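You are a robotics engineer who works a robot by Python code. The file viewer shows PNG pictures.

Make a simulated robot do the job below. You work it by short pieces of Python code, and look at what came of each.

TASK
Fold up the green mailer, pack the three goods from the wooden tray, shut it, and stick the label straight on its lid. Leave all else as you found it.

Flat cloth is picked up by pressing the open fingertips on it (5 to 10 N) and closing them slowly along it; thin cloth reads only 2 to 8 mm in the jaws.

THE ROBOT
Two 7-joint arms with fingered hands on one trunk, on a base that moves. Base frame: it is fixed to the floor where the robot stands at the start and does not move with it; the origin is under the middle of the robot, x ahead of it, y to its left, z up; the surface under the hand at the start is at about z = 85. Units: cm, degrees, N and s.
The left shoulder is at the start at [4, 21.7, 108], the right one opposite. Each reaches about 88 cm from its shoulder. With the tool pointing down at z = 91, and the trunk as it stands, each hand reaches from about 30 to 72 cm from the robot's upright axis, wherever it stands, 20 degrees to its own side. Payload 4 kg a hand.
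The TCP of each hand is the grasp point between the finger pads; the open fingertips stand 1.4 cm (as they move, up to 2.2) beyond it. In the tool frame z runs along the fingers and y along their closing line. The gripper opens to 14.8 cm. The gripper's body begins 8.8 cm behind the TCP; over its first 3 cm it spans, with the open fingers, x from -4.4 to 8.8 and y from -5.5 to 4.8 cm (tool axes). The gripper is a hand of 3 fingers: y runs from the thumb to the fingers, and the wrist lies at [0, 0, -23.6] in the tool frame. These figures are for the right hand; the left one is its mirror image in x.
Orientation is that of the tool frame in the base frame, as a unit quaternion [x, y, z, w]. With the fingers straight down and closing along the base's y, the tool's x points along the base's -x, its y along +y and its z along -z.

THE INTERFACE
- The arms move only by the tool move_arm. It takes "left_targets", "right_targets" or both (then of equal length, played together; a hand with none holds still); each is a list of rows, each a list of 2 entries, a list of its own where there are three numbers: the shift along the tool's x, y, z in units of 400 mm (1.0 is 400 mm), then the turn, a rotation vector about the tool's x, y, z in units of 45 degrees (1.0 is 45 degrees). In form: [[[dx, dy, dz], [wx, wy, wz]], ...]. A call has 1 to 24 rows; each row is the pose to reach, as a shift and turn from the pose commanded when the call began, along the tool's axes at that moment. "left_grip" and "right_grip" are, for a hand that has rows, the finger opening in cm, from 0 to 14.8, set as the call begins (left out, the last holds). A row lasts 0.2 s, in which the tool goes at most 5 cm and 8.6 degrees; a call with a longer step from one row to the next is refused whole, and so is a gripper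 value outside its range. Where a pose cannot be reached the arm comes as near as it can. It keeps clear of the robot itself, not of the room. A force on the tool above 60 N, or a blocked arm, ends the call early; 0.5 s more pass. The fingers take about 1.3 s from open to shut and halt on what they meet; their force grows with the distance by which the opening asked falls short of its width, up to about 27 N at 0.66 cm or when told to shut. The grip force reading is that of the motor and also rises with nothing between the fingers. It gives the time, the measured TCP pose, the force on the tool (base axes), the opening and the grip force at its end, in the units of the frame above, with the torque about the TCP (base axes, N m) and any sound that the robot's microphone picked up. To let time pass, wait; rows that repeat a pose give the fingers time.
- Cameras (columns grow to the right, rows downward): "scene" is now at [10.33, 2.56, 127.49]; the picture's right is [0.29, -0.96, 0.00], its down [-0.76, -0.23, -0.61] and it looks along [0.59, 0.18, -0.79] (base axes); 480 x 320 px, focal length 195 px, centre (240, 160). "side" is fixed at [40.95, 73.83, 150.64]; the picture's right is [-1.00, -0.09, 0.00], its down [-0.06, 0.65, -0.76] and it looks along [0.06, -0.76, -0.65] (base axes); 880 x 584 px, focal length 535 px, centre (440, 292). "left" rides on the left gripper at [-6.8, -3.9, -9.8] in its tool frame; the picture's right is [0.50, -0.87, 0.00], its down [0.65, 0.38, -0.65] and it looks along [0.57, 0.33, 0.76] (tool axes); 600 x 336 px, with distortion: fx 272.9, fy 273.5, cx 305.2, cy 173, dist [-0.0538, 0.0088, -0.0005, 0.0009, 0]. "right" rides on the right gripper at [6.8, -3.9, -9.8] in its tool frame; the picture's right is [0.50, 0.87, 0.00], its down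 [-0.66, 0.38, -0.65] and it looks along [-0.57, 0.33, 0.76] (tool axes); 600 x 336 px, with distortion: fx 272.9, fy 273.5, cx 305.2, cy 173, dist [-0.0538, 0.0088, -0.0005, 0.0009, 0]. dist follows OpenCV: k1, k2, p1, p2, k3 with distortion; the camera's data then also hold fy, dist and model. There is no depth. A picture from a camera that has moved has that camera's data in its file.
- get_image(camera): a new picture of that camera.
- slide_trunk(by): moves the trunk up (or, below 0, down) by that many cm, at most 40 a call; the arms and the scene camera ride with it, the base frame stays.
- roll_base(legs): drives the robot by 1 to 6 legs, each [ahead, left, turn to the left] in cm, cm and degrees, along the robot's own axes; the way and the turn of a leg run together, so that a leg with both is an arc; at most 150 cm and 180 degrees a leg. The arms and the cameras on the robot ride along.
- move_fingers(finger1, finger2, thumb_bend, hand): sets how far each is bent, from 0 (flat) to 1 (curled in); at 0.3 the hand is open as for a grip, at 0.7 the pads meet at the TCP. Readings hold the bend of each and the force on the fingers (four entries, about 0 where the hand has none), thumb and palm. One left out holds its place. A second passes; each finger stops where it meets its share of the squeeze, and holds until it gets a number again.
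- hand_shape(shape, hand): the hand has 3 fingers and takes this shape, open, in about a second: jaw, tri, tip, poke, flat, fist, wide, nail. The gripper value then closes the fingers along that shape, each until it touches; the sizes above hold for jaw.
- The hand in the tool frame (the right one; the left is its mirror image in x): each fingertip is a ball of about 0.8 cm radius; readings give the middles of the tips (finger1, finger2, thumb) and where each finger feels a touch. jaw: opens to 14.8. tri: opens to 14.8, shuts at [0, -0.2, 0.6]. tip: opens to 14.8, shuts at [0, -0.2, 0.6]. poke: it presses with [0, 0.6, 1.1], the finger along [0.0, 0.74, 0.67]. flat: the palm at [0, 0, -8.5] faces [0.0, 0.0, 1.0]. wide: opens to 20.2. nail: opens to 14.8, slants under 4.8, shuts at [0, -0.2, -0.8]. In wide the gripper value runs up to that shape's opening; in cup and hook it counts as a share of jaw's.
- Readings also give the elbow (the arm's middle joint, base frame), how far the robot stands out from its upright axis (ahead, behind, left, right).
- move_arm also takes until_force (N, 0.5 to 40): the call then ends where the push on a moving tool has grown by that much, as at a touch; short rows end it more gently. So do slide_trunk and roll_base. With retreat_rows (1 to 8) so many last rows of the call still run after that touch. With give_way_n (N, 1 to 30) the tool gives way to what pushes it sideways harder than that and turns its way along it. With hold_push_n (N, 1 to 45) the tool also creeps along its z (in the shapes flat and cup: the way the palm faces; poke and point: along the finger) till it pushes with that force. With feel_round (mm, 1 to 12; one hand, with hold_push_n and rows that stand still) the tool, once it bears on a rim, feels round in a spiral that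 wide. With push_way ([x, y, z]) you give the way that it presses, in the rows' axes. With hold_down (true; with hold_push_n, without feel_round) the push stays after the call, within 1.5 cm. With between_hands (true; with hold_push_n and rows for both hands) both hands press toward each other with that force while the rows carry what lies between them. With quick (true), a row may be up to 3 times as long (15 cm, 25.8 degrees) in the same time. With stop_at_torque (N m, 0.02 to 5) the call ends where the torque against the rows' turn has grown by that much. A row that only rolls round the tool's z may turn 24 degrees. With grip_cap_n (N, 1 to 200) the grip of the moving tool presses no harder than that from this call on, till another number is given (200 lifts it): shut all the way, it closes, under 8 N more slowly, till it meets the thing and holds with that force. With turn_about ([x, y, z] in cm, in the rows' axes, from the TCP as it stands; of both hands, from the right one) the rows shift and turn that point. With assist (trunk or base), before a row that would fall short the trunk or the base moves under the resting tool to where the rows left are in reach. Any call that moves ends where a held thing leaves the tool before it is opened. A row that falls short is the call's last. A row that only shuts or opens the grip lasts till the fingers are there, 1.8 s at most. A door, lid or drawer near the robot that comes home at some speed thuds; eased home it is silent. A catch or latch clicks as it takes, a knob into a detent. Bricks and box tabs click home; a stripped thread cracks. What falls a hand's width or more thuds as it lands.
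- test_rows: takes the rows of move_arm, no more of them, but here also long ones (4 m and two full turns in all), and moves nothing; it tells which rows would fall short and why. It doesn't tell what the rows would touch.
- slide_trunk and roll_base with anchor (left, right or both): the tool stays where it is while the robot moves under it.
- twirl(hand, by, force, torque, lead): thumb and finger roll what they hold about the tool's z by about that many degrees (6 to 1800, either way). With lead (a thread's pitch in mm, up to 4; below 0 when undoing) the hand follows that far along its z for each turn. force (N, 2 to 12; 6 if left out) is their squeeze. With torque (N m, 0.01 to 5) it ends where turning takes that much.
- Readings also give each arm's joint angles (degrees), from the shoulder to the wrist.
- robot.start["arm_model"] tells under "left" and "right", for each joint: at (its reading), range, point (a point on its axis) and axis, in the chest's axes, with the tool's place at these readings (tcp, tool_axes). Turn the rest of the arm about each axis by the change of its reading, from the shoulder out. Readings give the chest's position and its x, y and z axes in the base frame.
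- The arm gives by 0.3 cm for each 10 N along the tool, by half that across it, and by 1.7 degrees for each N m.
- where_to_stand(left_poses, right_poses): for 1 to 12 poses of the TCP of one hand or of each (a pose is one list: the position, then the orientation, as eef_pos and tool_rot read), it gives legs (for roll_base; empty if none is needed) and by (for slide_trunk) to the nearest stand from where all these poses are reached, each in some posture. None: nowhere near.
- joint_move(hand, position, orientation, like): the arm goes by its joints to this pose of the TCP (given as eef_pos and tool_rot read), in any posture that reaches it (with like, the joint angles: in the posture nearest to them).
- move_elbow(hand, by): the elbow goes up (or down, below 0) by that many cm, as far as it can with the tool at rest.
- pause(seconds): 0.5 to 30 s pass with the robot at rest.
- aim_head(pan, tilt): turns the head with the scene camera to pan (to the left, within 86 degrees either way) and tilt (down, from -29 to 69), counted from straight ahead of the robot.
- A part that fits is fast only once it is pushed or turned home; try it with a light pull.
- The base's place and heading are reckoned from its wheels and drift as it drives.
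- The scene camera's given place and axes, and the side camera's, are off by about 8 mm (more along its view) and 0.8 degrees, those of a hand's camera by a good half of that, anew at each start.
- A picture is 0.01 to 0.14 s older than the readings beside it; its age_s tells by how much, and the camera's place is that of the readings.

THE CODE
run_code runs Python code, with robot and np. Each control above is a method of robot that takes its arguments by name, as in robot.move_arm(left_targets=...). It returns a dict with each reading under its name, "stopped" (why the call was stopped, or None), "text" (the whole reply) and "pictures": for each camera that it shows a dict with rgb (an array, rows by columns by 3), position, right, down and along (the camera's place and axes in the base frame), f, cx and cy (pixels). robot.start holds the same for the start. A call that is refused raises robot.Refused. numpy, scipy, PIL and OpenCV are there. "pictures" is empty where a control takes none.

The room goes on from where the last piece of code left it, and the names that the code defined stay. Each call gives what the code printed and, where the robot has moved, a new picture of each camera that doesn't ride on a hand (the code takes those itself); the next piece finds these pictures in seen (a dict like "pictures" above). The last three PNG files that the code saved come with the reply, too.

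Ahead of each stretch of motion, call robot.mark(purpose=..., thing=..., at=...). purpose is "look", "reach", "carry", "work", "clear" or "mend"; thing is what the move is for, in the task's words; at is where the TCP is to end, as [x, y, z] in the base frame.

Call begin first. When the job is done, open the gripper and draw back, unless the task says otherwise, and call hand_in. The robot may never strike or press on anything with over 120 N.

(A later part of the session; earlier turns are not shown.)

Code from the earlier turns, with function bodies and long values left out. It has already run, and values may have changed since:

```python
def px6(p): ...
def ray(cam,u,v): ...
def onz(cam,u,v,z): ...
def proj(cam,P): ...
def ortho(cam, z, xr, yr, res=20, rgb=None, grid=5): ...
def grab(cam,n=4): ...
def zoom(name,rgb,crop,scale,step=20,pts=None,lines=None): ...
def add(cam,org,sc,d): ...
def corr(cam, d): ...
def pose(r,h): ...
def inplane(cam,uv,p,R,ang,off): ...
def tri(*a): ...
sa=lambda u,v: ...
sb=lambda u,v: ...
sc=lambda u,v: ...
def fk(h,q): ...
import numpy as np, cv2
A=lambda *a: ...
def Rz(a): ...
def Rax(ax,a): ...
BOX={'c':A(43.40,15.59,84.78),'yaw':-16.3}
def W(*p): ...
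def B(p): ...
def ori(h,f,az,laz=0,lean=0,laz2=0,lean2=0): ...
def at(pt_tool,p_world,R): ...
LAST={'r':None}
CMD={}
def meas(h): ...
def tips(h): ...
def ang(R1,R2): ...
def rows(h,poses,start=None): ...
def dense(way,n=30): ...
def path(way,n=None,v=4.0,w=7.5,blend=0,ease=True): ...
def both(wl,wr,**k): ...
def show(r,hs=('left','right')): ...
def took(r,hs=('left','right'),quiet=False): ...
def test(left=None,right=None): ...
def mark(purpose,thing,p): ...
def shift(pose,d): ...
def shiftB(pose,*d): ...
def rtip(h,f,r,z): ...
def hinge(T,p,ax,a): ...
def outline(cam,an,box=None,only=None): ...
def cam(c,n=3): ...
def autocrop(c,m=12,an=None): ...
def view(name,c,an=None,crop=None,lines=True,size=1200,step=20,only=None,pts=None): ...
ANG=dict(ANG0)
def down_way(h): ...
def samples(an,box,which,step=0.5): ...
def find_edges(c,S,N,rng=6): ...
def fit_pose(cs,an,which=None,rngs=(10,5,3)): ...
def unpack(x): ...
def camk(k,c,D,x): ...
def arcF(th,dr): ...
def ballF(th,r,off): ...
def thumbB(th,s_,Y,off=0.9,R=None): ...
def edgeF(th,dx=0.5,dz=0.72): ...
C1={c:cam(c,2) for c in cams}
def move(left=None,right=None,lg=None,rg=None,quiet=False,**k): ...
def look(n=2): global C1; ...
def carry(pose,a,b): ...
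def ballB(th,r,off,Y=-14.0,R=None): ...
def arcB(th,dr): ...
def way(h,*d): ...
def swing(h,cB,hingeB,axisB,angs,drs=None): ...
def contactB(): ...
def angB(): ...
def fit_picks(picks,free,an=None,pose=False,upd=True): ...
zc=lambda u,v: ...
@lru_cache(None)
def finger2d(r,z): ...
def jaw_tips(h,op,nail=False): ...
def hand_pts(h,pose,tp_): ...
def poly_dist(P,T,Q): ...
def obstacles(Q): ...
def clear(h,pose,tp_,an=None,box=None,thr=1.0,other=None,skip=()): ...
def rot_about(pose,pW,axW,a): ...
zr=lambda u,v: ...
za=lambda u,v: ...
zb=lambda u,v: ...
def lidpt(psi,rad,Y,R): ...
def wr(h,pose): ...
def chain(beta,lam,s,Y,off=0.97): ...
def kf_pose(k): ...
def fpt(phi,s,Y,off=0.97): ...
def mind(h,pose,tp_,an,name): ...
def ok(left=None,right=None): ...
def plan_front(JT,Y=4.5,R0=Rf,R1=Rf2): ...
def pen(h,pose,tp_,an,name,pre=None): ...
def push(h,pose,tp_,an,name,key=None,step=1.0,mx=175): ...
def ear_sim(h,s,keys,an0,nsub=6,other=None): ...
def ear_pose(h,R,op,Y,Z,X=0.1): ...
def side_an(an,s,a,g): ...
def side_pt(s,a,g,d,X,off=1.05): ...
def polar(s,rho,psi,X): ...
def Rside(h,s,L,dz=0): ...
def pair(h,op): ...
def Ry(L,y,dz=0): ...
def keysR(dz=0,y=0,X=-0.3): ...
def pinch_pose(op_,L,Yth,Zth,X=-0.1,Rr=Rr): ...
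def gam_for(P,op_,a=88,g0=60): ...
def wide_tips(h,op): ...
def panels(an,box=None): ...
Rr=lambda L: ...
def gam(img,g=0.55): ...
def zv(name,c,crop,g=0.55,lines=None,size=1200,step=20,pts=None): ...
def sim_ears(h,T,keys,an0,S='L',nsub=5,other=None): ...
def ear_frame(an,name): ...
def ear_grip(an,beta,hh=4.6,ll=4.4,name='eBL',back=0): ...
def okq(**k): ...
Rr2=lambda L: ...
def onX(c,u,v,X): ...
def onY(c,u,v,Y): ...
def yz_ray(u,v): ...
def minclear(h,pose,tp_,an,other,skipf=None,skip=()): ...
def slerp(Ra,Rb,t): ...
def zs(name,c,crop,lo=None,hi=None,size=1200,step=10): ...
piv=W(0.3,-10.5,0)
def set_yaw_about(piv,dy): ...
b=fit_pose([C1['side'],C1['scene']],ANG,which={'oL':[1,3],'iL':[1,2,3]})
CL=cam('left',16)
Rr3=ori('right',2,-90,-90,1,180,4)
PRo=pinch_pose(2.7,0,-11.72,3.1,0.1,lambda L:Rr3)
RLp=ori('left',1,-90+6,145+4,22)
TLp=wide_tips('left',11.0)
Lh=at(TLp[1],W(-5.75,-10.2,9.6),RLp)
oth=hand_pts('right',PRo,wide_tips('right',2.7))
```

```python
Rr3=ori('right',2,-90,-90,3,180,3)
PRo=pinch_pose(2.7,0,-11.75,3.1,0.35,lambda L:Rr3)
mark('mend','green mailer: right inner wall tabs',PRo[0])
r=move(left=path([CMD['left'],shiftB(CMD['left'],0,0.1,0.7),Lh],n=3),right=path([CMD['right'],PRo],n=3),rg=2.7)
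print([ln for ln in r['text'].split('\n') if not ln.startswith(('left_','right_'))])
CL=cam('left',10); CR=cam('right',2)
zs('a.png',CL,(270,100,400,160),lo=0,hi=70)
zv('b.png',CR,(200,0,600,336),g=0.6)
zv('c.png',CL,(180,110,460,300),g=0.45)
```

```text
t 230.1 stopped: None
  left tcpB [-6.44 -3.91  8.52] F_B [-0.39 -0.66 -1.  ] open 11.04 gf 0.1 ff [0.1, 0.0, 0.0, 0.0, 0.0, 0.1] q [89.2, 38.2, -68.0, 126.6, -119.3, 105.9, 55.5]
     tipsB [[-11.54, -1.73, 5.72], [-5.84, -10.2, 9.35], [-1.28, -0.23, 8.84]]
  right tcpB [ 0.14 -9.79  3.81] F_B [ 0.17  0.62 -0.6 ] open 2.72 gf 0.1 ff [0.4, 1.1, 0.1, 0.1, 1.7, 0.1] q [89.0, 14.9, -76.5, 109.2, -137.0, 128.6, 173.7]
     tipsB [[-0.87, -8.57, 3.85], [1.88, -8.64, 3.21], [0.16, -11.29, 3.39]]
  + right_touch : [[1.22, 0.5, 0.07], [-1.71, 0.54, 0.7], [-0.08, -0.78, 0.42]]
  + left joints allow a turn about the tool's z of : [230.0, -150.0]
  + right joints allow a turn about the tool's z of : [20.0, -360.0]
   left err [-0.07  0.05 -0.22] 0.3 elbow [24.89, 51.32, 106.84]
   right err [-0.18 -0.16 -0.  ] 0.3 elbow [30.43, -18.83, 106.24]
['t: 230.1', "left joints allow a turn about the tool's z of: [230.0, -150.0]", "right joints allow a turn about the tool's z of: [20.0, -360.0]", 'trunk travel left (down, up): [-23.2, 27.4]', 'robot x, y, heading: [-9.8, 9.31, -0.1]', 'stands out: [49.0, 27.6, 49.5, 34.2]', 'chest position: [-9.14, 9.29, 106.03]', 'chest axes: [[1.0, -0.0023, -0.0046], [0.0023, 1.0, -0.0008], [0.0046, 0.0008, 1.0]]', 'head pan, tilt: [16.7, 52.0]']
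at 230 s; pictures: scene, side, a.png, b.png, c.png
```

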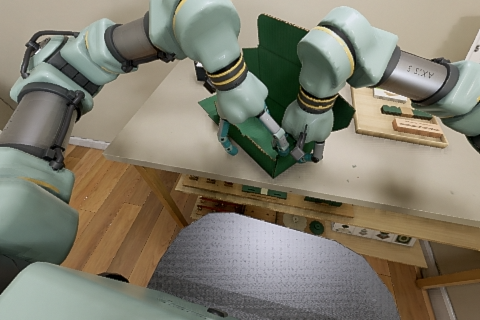

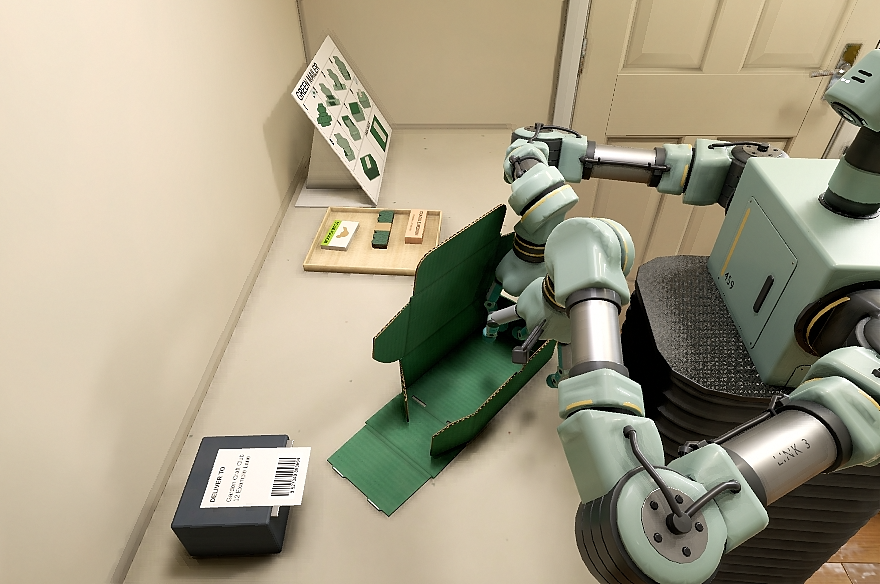

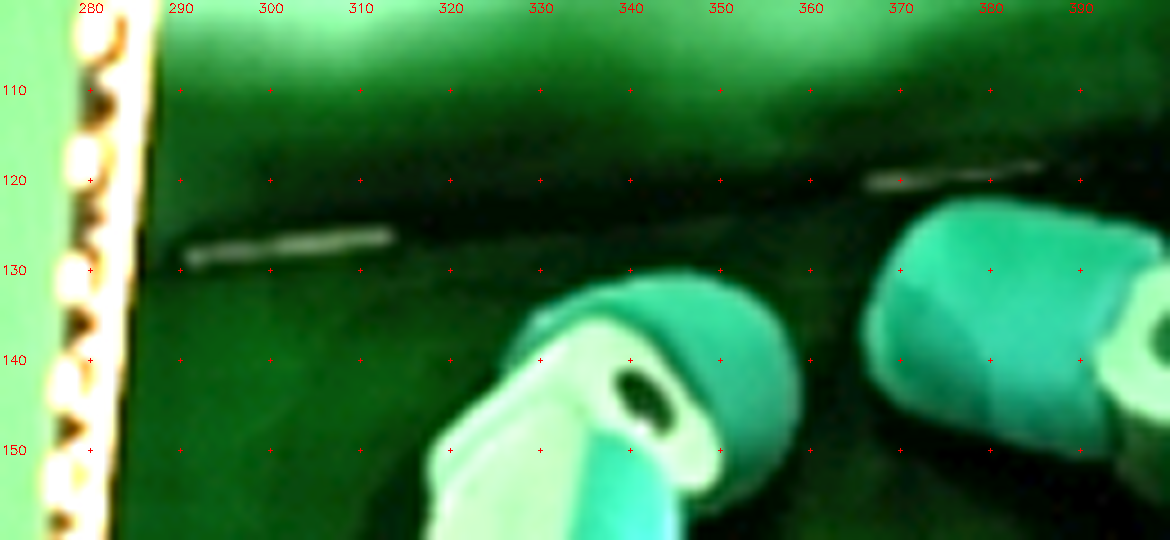

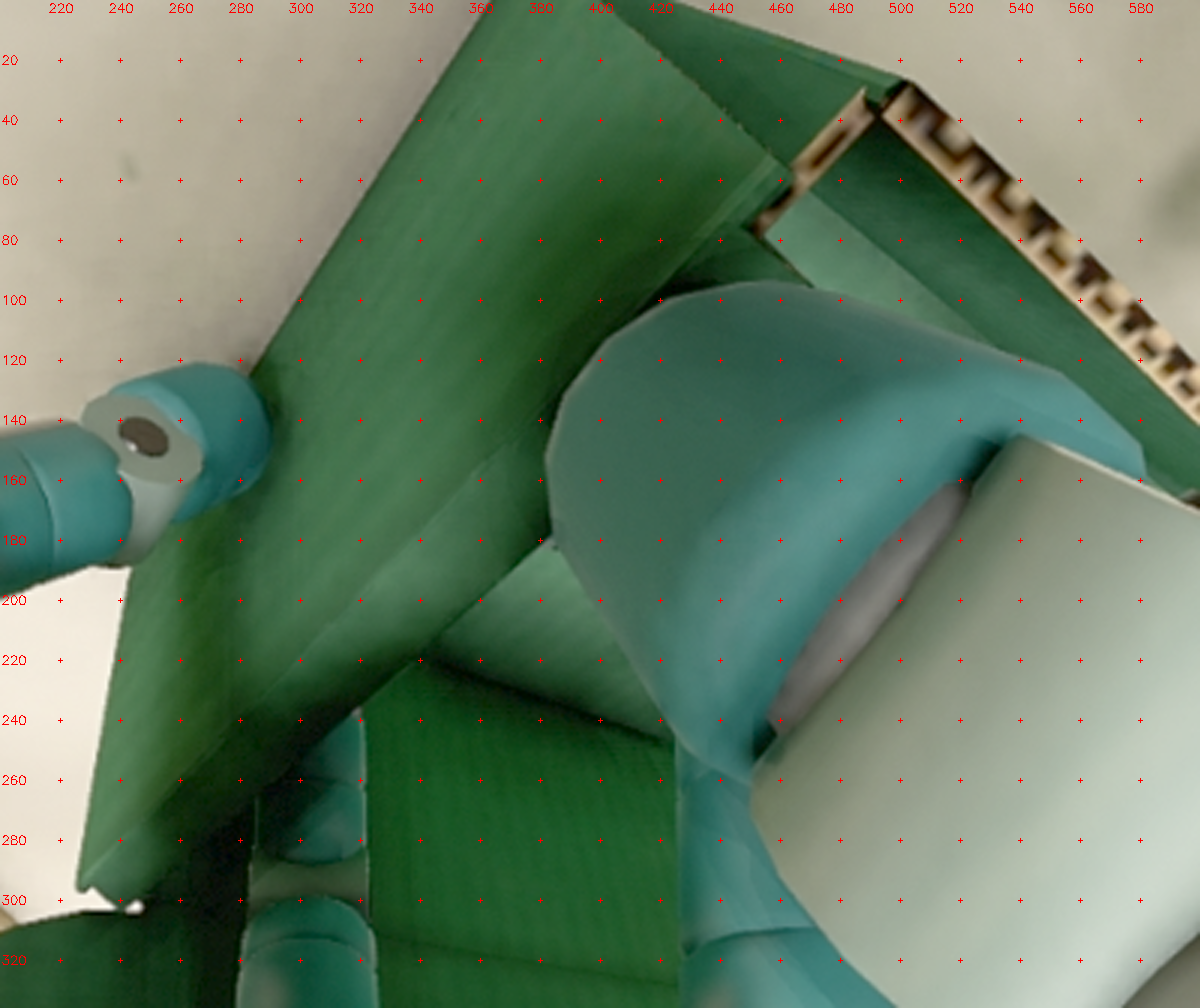

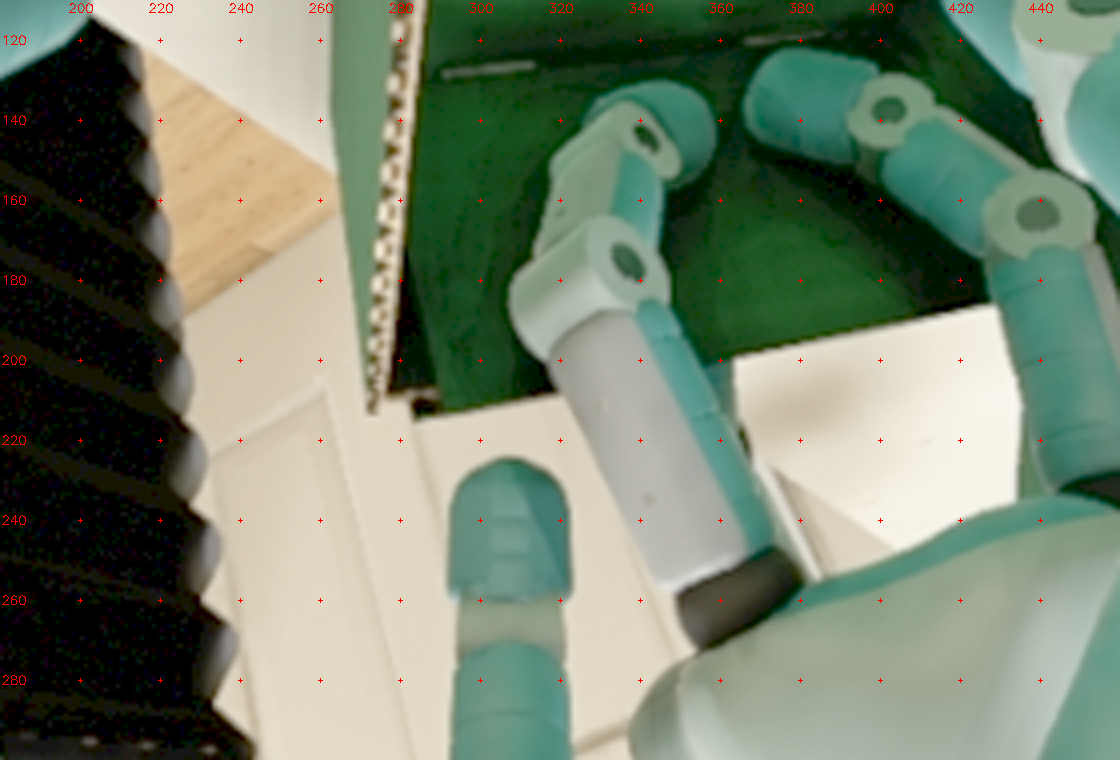

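```python
look(2)
b=fit_pose([C1['side'],C1['scene']],ANG,which={'oL':[1,3],'iL':[1,2,3]}); BOX.update(b)
p_,R_=meas('right'); tch=[B(p_+R_@np.array(t)) for t in LAST['r']['right_touch']]; print(np.round(tch,2))
tipnow=B(tips('left')[1]); print(tipnow)
CR=C1['right']
print('ridge by right cam',[B(onz(CR,u,v,85+8.0)).round(2) for u,v in [(243,304),(345,215),(383,182)]], 'front end',B(onz(CR,451,77,85+7.7)).round(2))
```

```text
fit [ 39.28  16.78 -37.05] n [49, 32] rms 0.62
[[ -0.81  -9.84   3.7 ]
 [  2.15  -9.74   3.23]
 [  0.52 -11.09   3.36]]
[ -5.56 -10.82   9.35]
ridge by right cam [array([  6.44, -10.41,   8.  ]), array([ -1.87, -10.46,   8.  ]), array([ -3.52, -10.46,   8.  ])] front end [ -6.35 -11.08   7.7 ]
at 230 s; pictures: none, as the robot has not moved
```

```python
P0=meas('left'); CMD['left']=P0
Pt=shiftB(P0,-5.5-tipnow[0],-10.38-tipnow[1],8.85-tipnow[2]); Pe=shiftB(Pt,-0.12,0.22,-0.95)
mark('work','green mailer: top of right inner wall',Pe[0])
r=move(left=path([P0,Pt],n=2)+path([Pt,Pe],n=3,ease=False),until_force=14)
if not r['stopped']: CMD['left']=Pe
def snd(r): print([ln for ln in r['text'].split('\n') if not ln.startswith(('left_','right_','trunk','robot x','stands','chest','head pan','left joints','right joints'))])
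snd(r)
mark('work','green mailer: right inner wall tabs',CMD['right'][0])
r=move(right=[CMD['right']]*4,rg=0.0,grip_cap_n=7.5); snd(r); show(r,('left',))
CL=cam('left',10); CR=cam('right',2)
zs('a.png',CL,(270,100,400,160),lo=0,hi=70)
zv('b.png',CR,(200,0,600,336),g=0.6)
```

```text
t 232.0 stopped: None
  left tcpB [-6.24 -3.96  7.26] F_B [ 0.24 -0.32  3.6 ] open 11.04 gf 0.0 ff [0.0, 4.5, 0.1, 0.0, 0.0, 0.1] q [87.3, 39.5, -68.5, 126.5, -120.1, 104.3, 54.5]
     tipsB [[-11.36, -1.87, 4.43], [-5.47, -10.54, 8.36], [-1.13, -0.22, 7.57]]
  + left_touch : [None, [5.5, 3.17, 1.02], None]
  + right_touch : [None, [-1.8, 0.3, 0.63], [-0.02, -0.6, 0.28]]
  + left joints allow a turn about the tool's z of : [230.0, -150.0]
   left err [ 0.06 -0.09  0.19] 0.4 elbow [24.28, 52.02, 105.67]
['t: 232.0']
t 233.4 stopped: None
  right tcpB [  0.36 -10.3    3.85] F_B [-1.31  1.9  -0.4 ] open 1.84 gf 0.1 ff [2.3, 0.0, 0.1, 0.0, 0.0, 0.1] q [89.0, 14.9, -76.5, 109.1, -137.0, 128.5, 173.7]
     tipsB [[-0.82, -9.49, 3.05], [2.11, -9.42, 3.43], [0.41, -12.3, 3.1]]
  + left_mean force : [-0.56, -1.56, 5.44]
  + left_touch : [None, [5.28, 3.24, 1.15], None]
  + right_mean force : [0.53, 1.36, -0.27]
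  + right_touch : [[1.17, 0.21, 0.68], None, None]
  + right joints allow a turn about the tool's z of : [20.0, -360.0]
   right err [-0.22 -0.13  0.04] 0.2 elbow [30.43, -18.83, 106.24]
['t: 233.4']
t 233.4 stopped: None
  left tcpB [-6.12 -3.86  7.49] F_B [ 0.57 -2.58  5.7 ] open 11.03 gf 0.1 ff [0.0, 6.0, 0.0, 0.0, 0.0, 0.0] q [87.2, 39.5, -68.3, 126.5, -120.0, 104.2, 54.6]
     tipsB [[-11.24, -1.77, 4.65], [-5.27, -10.14, 8.44], [-1.0, -0.12, 7.79]]
  + left_mean force : [-0.56, -1.56, 5.44]
  + left_touch : [None, [5.28, 3.24, 1.15], None]
  + right_mean force : [0.53, 1.36, -0.27]
  + right_touch : [[1.17, 0.21, 0.68], None, None]
  + right joints allow a turn about the tool's z of : [20.0, -360.0]
at 234 s; pictures: scene, side, a.png, b.png
```

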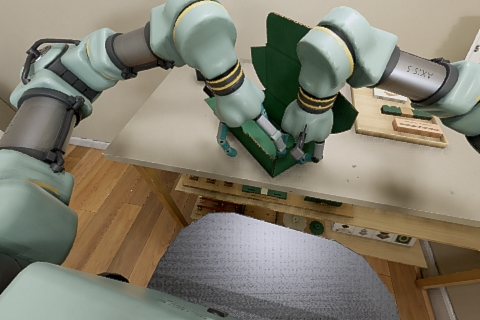

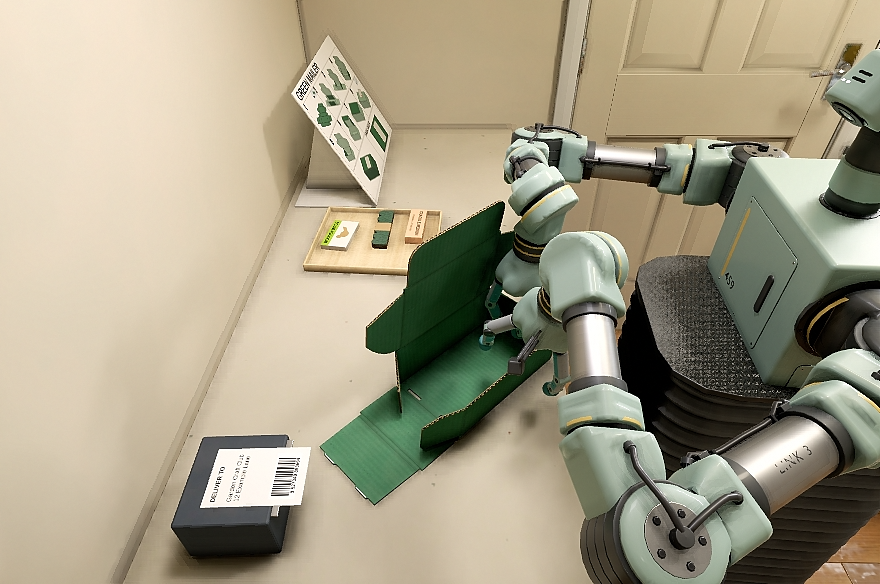

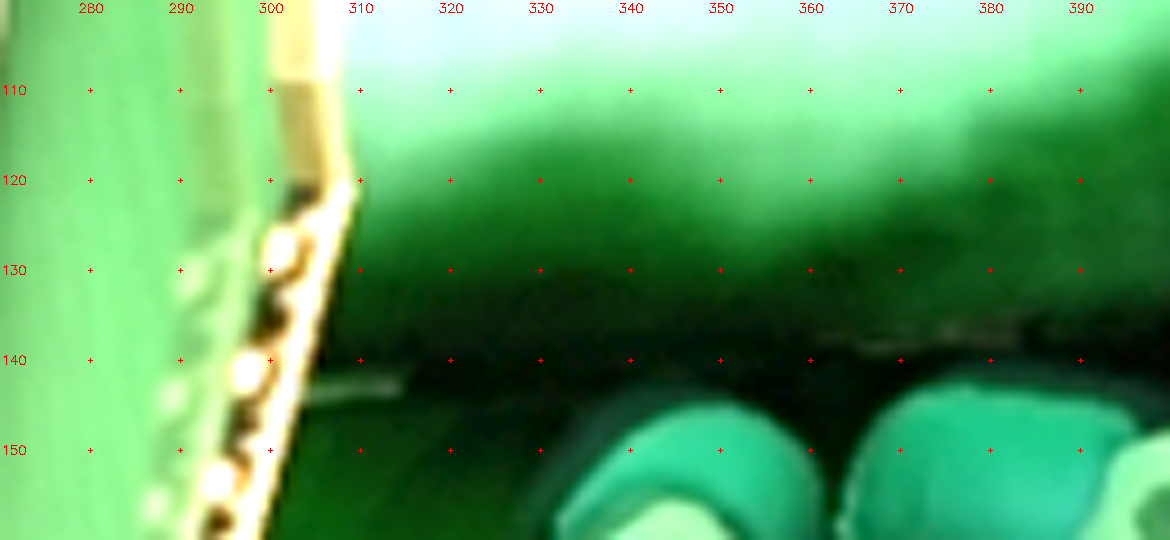

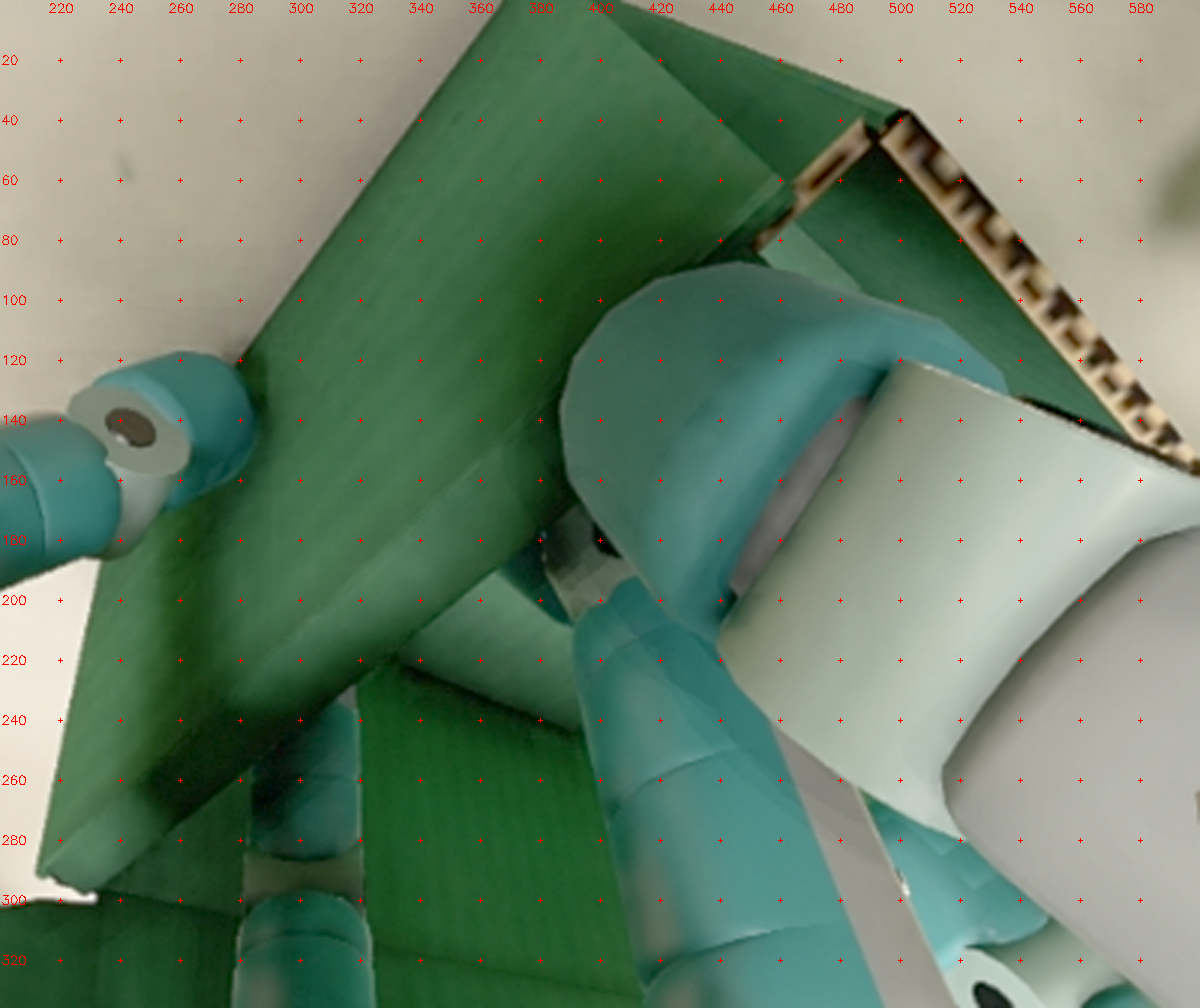

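```python
r=took(robot.pause(seconds=0.5)); snd(r)
look(2)
b=fit_pose([C1['side'],C1['scene']],ANG,which={'oL':[1,3],'iL':[1,2,3]},rngs=(16,10,5,3)); BOX.update(b)
show(r)
CL=cam('left',10); CR=C1['right']
zs('a.png',CL,(280,110,410,170),lo=0,hi=70)
zv('b.png',CR,(200,0,600,336),g=0.6)
view('c.png',C1['side'],crop=(290,180,600,540))
```

```text
t 234.5 stopped: None
  left tcpB [-6.09 -3.85  7.52] F_B [ 2.2  -1.59  6.6 ] open 10.95 gf 0.1 ff [0.0, 6.5, 0.0, 0.0, 0.0, 0.1] q [87.2, 39.5, -68.3, 126.4, -120.0, 104.2, 54.6]
     tipsB [[-11.21, -1.77, 4.68], [-5.35, -10.1, 8.43], [-0.98, -0.11, 7.81]]
  right tcpB [  0.36 -10.33   3.8 ] F_B [-2.09  2.43 -1.  ] open 1.59 gf 7.4 ff [5.9, 2.4, 0.0, 0.0, 4.4, 0.0] q [89.0, 14.9, -76.5, 109.1, -137.0, 128.5, 173.7]
     tipsB [[0.05, -9.75, 3.31], [1.21, -9.7, 3.6], [0.4, -11.91, 3.36]]
  + left_mean force : [-0.03, -2.31, 6.3]
  + left_touch : [None, [5.27, 3.25, 1.01], None]
  + right_mean force : [-0.56, 2.43, 0.31]
  + right_touch : [[0.21, 0.1, 0.51], [-0.61, 0.11, 0.27], [-0.1, -1.04, 0.46]]
['t: 234.5']
fit [ 39.76  16.16 -40.88] n [51, 13] rms 0.65
t 234.5 stopped: None
  left tcpB [-6.59 -4.1   7.52] F_B [ 2.31 -1.44  6.6 ] open 10.95 gf 0.1 ff [0.0, 6.5, 0.0, 0.0, 0.0, 0.1] q [87.2, 39.5, -68.3, 126.4, -120.0, 104.2, 54.6]
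     tipsB [[-11.84, -2.36, 4.68], [-5.43, -10.29, 8.43], [-1.74, -0.02, 7.81]]
  right tcpB [  0.28 -10.13   3.8 ] F_B [-2.25  2.29 -1.  ] open 1.59 gf 7.4 ff [5.9, 2.4, 0.0, 0.0, 4.4, 0.0] q [89.0, 14.9, -76.5, 109.1, -137.0, 128.5, 173.7]
     tipsB [[-0.07, -9.58, 3.31], [1.09, -9.44, 3.6], [0.43, -11.71, 3.36]]
  + left_mean force : [-0.03, -2.31, 6.3]
  + left_touch : [None, [5.27, 3.25, 1.01], None]
  + right_mean force : [-0.56, 2.43, 0.31]
  + right_touch : [[0.21, 0.1, 0.51], [-0.61, 0.11, 0.27], [-0.1, -1.04, 0.46]]
c.png crop (290, 180, 600, 540) scale 3
at 234 s; pictures: scene, side, a.png, b.png, c.png
```

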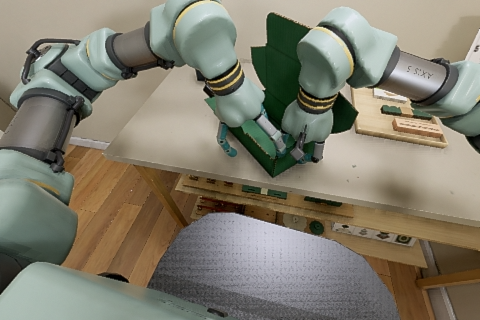

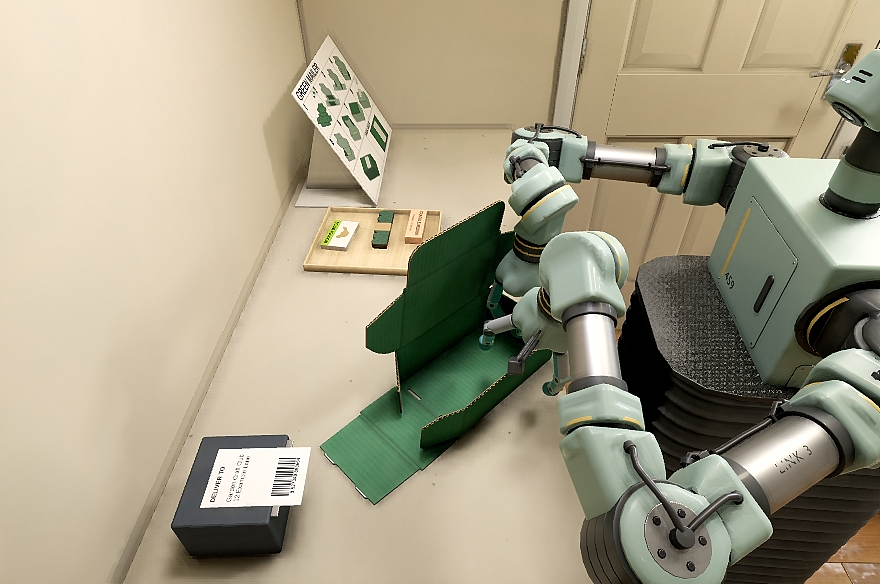

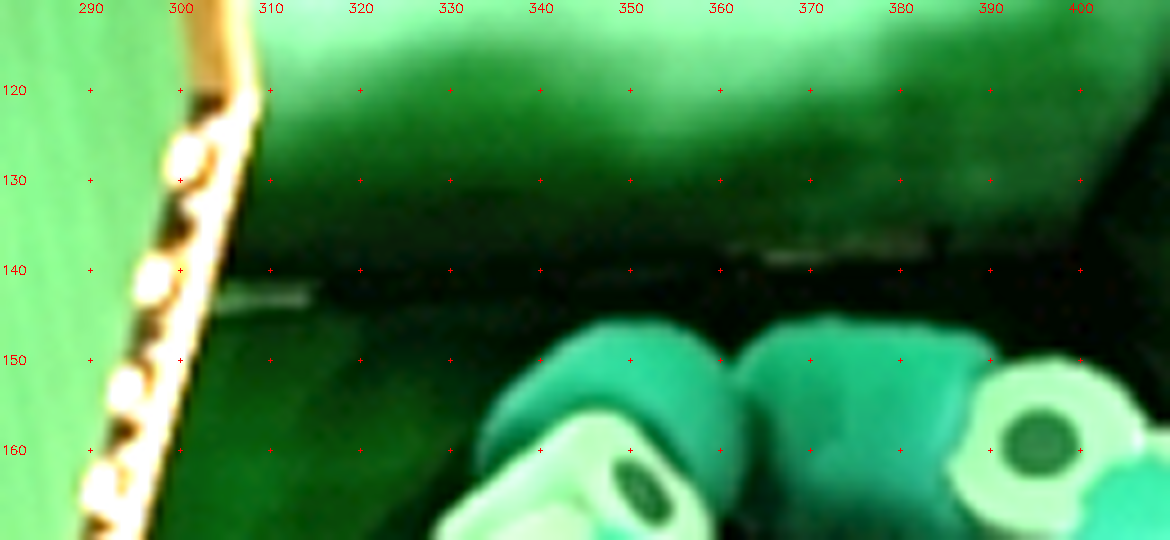

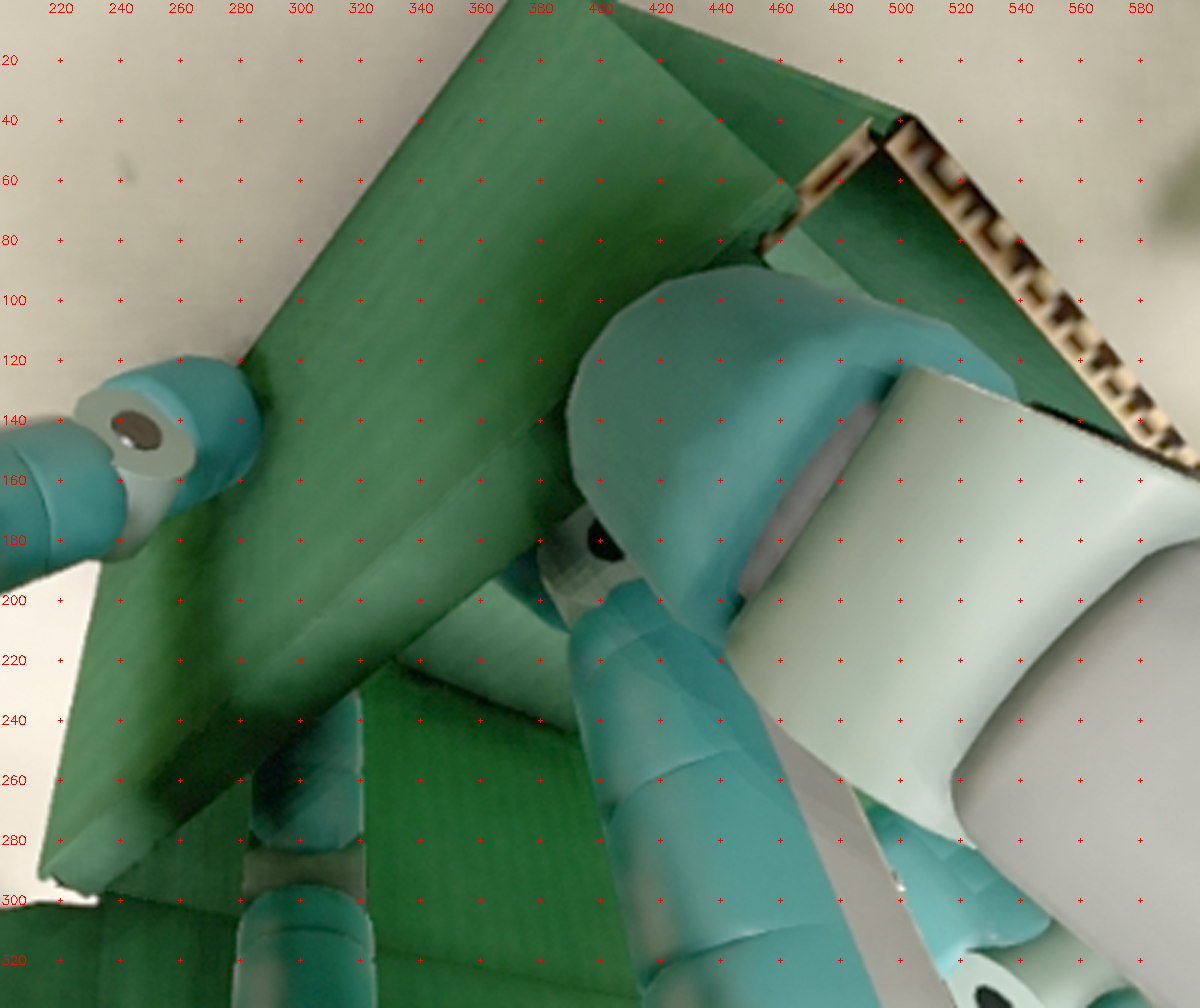

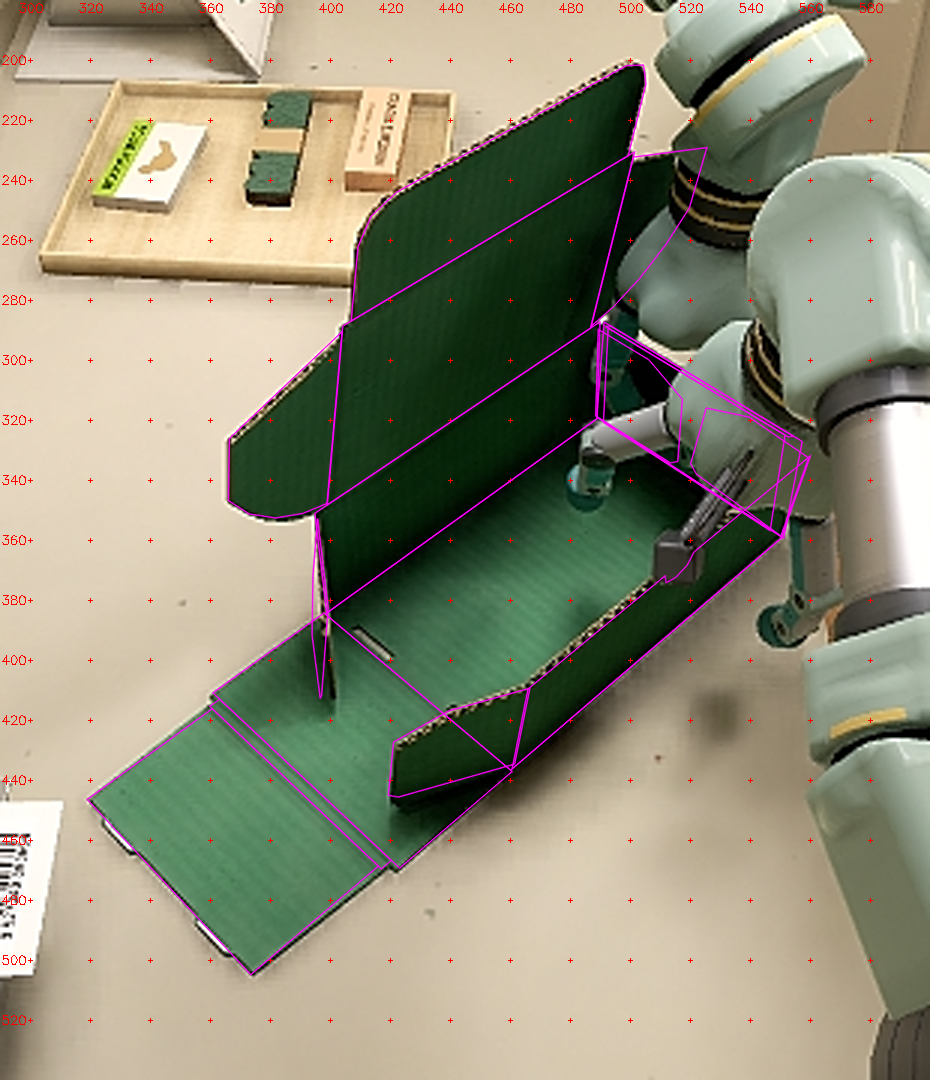

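```python
P0=CMD['left']; Pe=shiftB(P0,-0.05,0.22,-1.25)
r=move(left=path([P0,Pe],n=5,ease=False),until_force=22)
if not r['stopped']: CMD['left']=Pe
snd(r); show(r,('right',))
CL=cam('left',10); CR=cam('right',2)
zs('a.png',CL,(280,115,410,175),lo=0,hi=70)
zv('b.png',CR,(200,0,600,336),g=0.6)
zv('c.png',CL,(200,120,480,310),g=0.45)
```

```text
t 236.1 stopped: None
  left tcpB [-6.68 -3.9   6.95] F_B [ 0.05 -0.36 20.1 ] open 11.11 gf 0.2 ff [0.1, 20.0, 0.0, 0.0, 0.0, 0.0] q [85.3, 40.8, -67.5, 126.4, -119.5, 102.2, 53.8]
     tipsB [[-11.88, -2.22, 3.98], [-5.37, -10.4, 8.34], [-1.82, 0.17, 7.23]]
  + left_touch : [None, [5.8, 3.34, 0.89], None]
  + right_touch : [[0.38, 0.08, 0.55], [-0.63, 0.05, 0.28], [0.04, -0.97, 0.49]]
  + left joints allow a turn about the tool's z of : [230.0, -150.0]
   left err [0.17 0.02 1.13] 2.3 elbow [23.89, 52.51, 105.1]
['t: 236.1']
t 236.1 stopped: None
  right tcpB [  0.37 -10.07   3.7 ] F_B [-0.93  0.92 -0.7 ] open 1.4 gf 7.6 ff [6.4, 2.9, 0.0, 0.1, 5.6, 0.0] q [88.9, 14.9, -76.6, 108.9, -137.0, 128.4, 173.6]
     tipsB [[-0.02, -9.59, 3.21], [1.34, -9.55, 3.49], [0.51, -11.61, 3.14]]
  + left_touch : [None, [5.8, 3.34, 0.89], None]
  + right_touch : [[0.38, 0.08, 0.55], [-0.63, 0.05, 0.28], [0.04, -0.97, 0.49]]
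  + left joints allow a turn about the tool's z of : [230.0, -150.0]
at 236 s; pictures: scene, side, a.png, b.png, c.png
```

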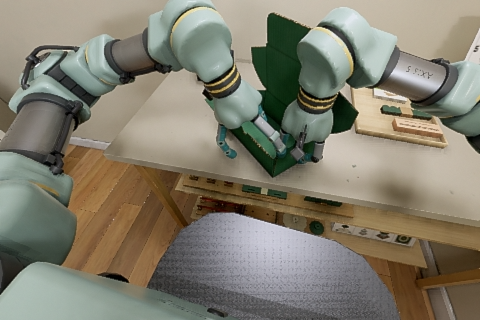

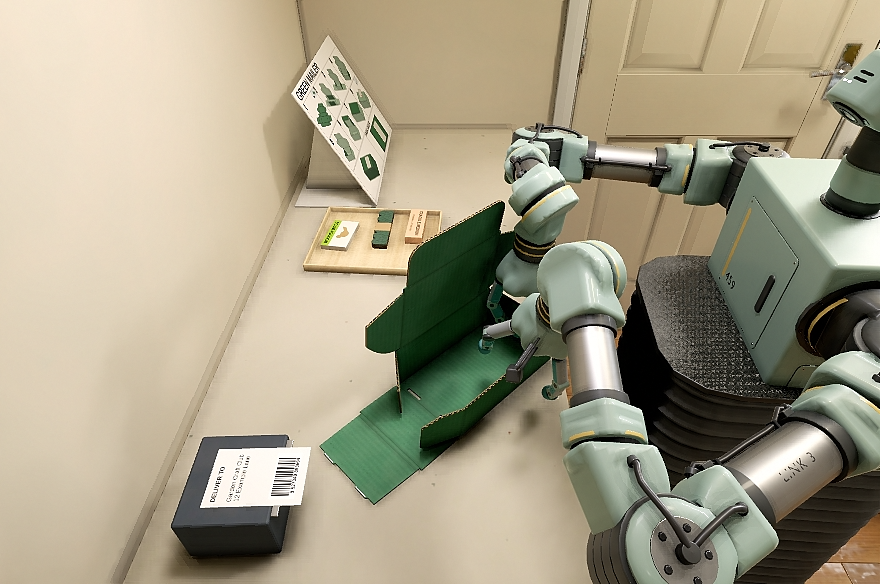

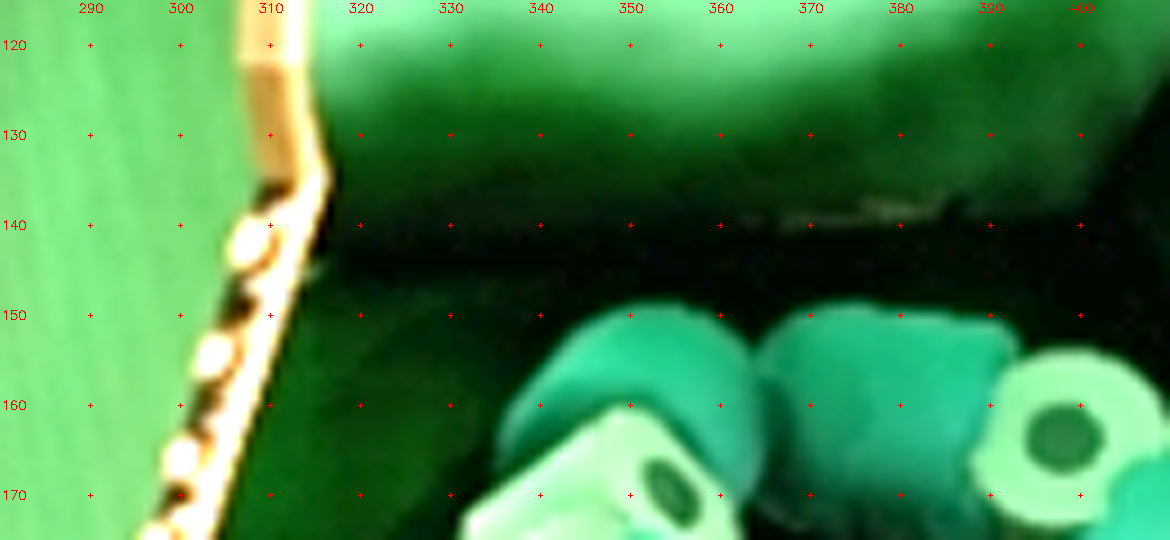

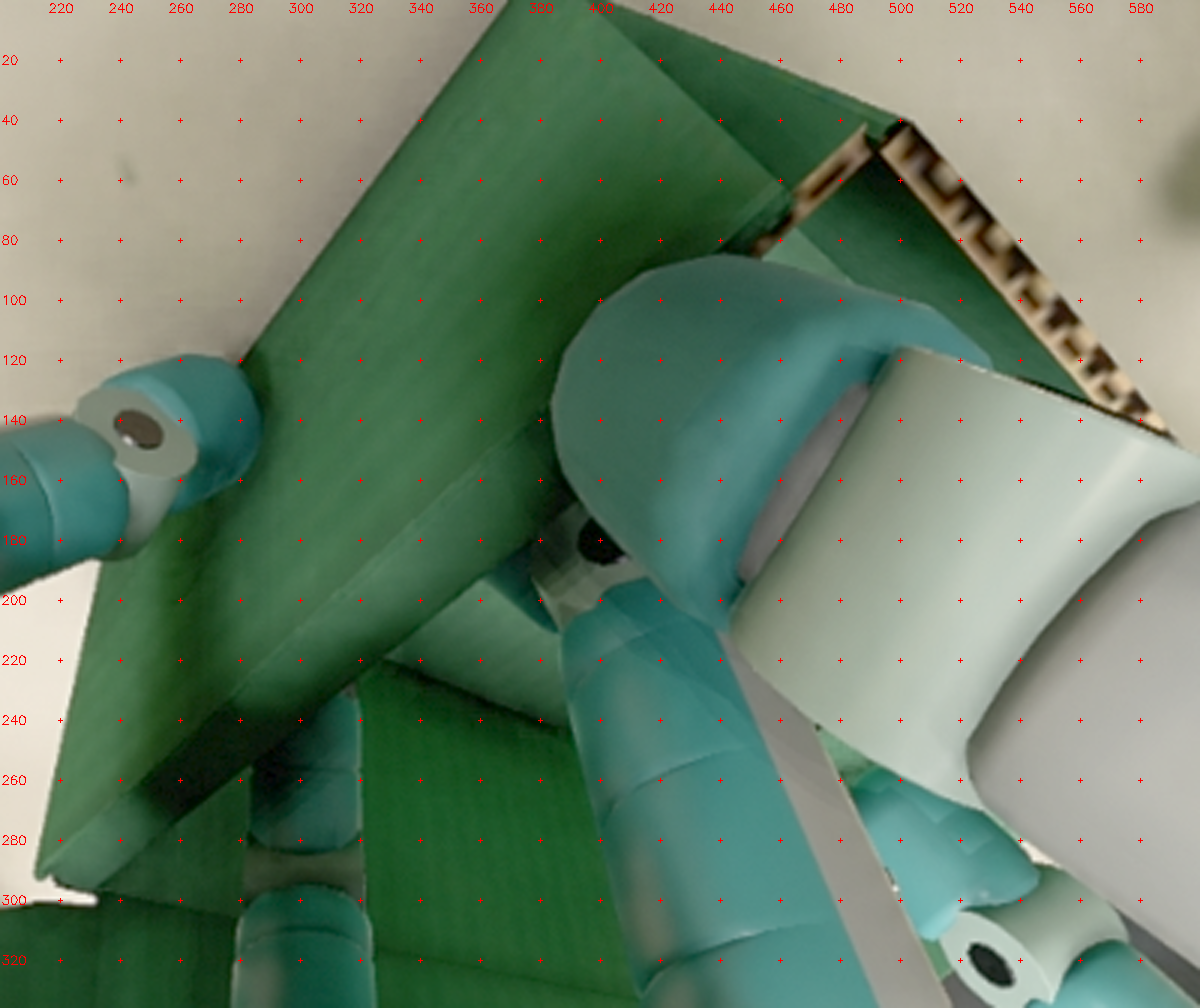

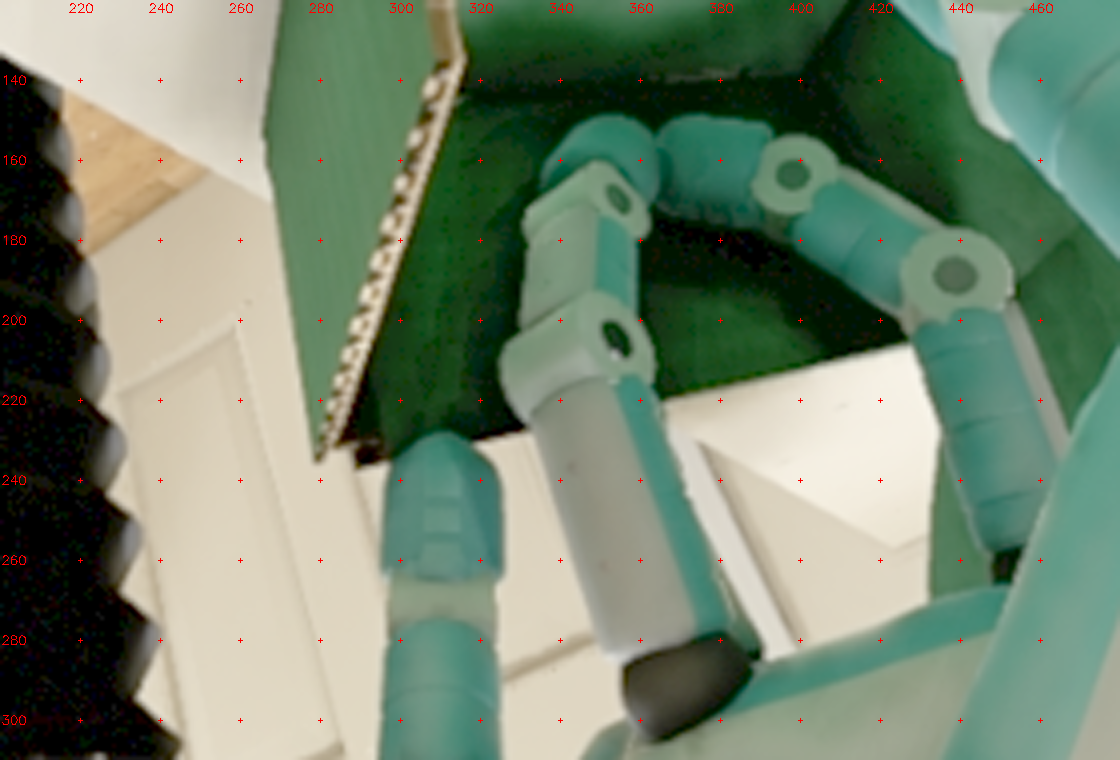

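```python
CR=cam('right',8)
zs('a.png',CR,(200,270,260,315),lo=0,hi=200,step=5)
zs('b.png',CR,(290,130,400,250),lo=0,hi=110,step=10)
zs('c.png',cam('left',16),(350,128,405,152),lo=0,hi=50,step=5)
print(B(CR['position']))
```

```text
[ -6.69 -15.23  12.79]
at 236 s; pictures: a.png, b.png, c.png
```

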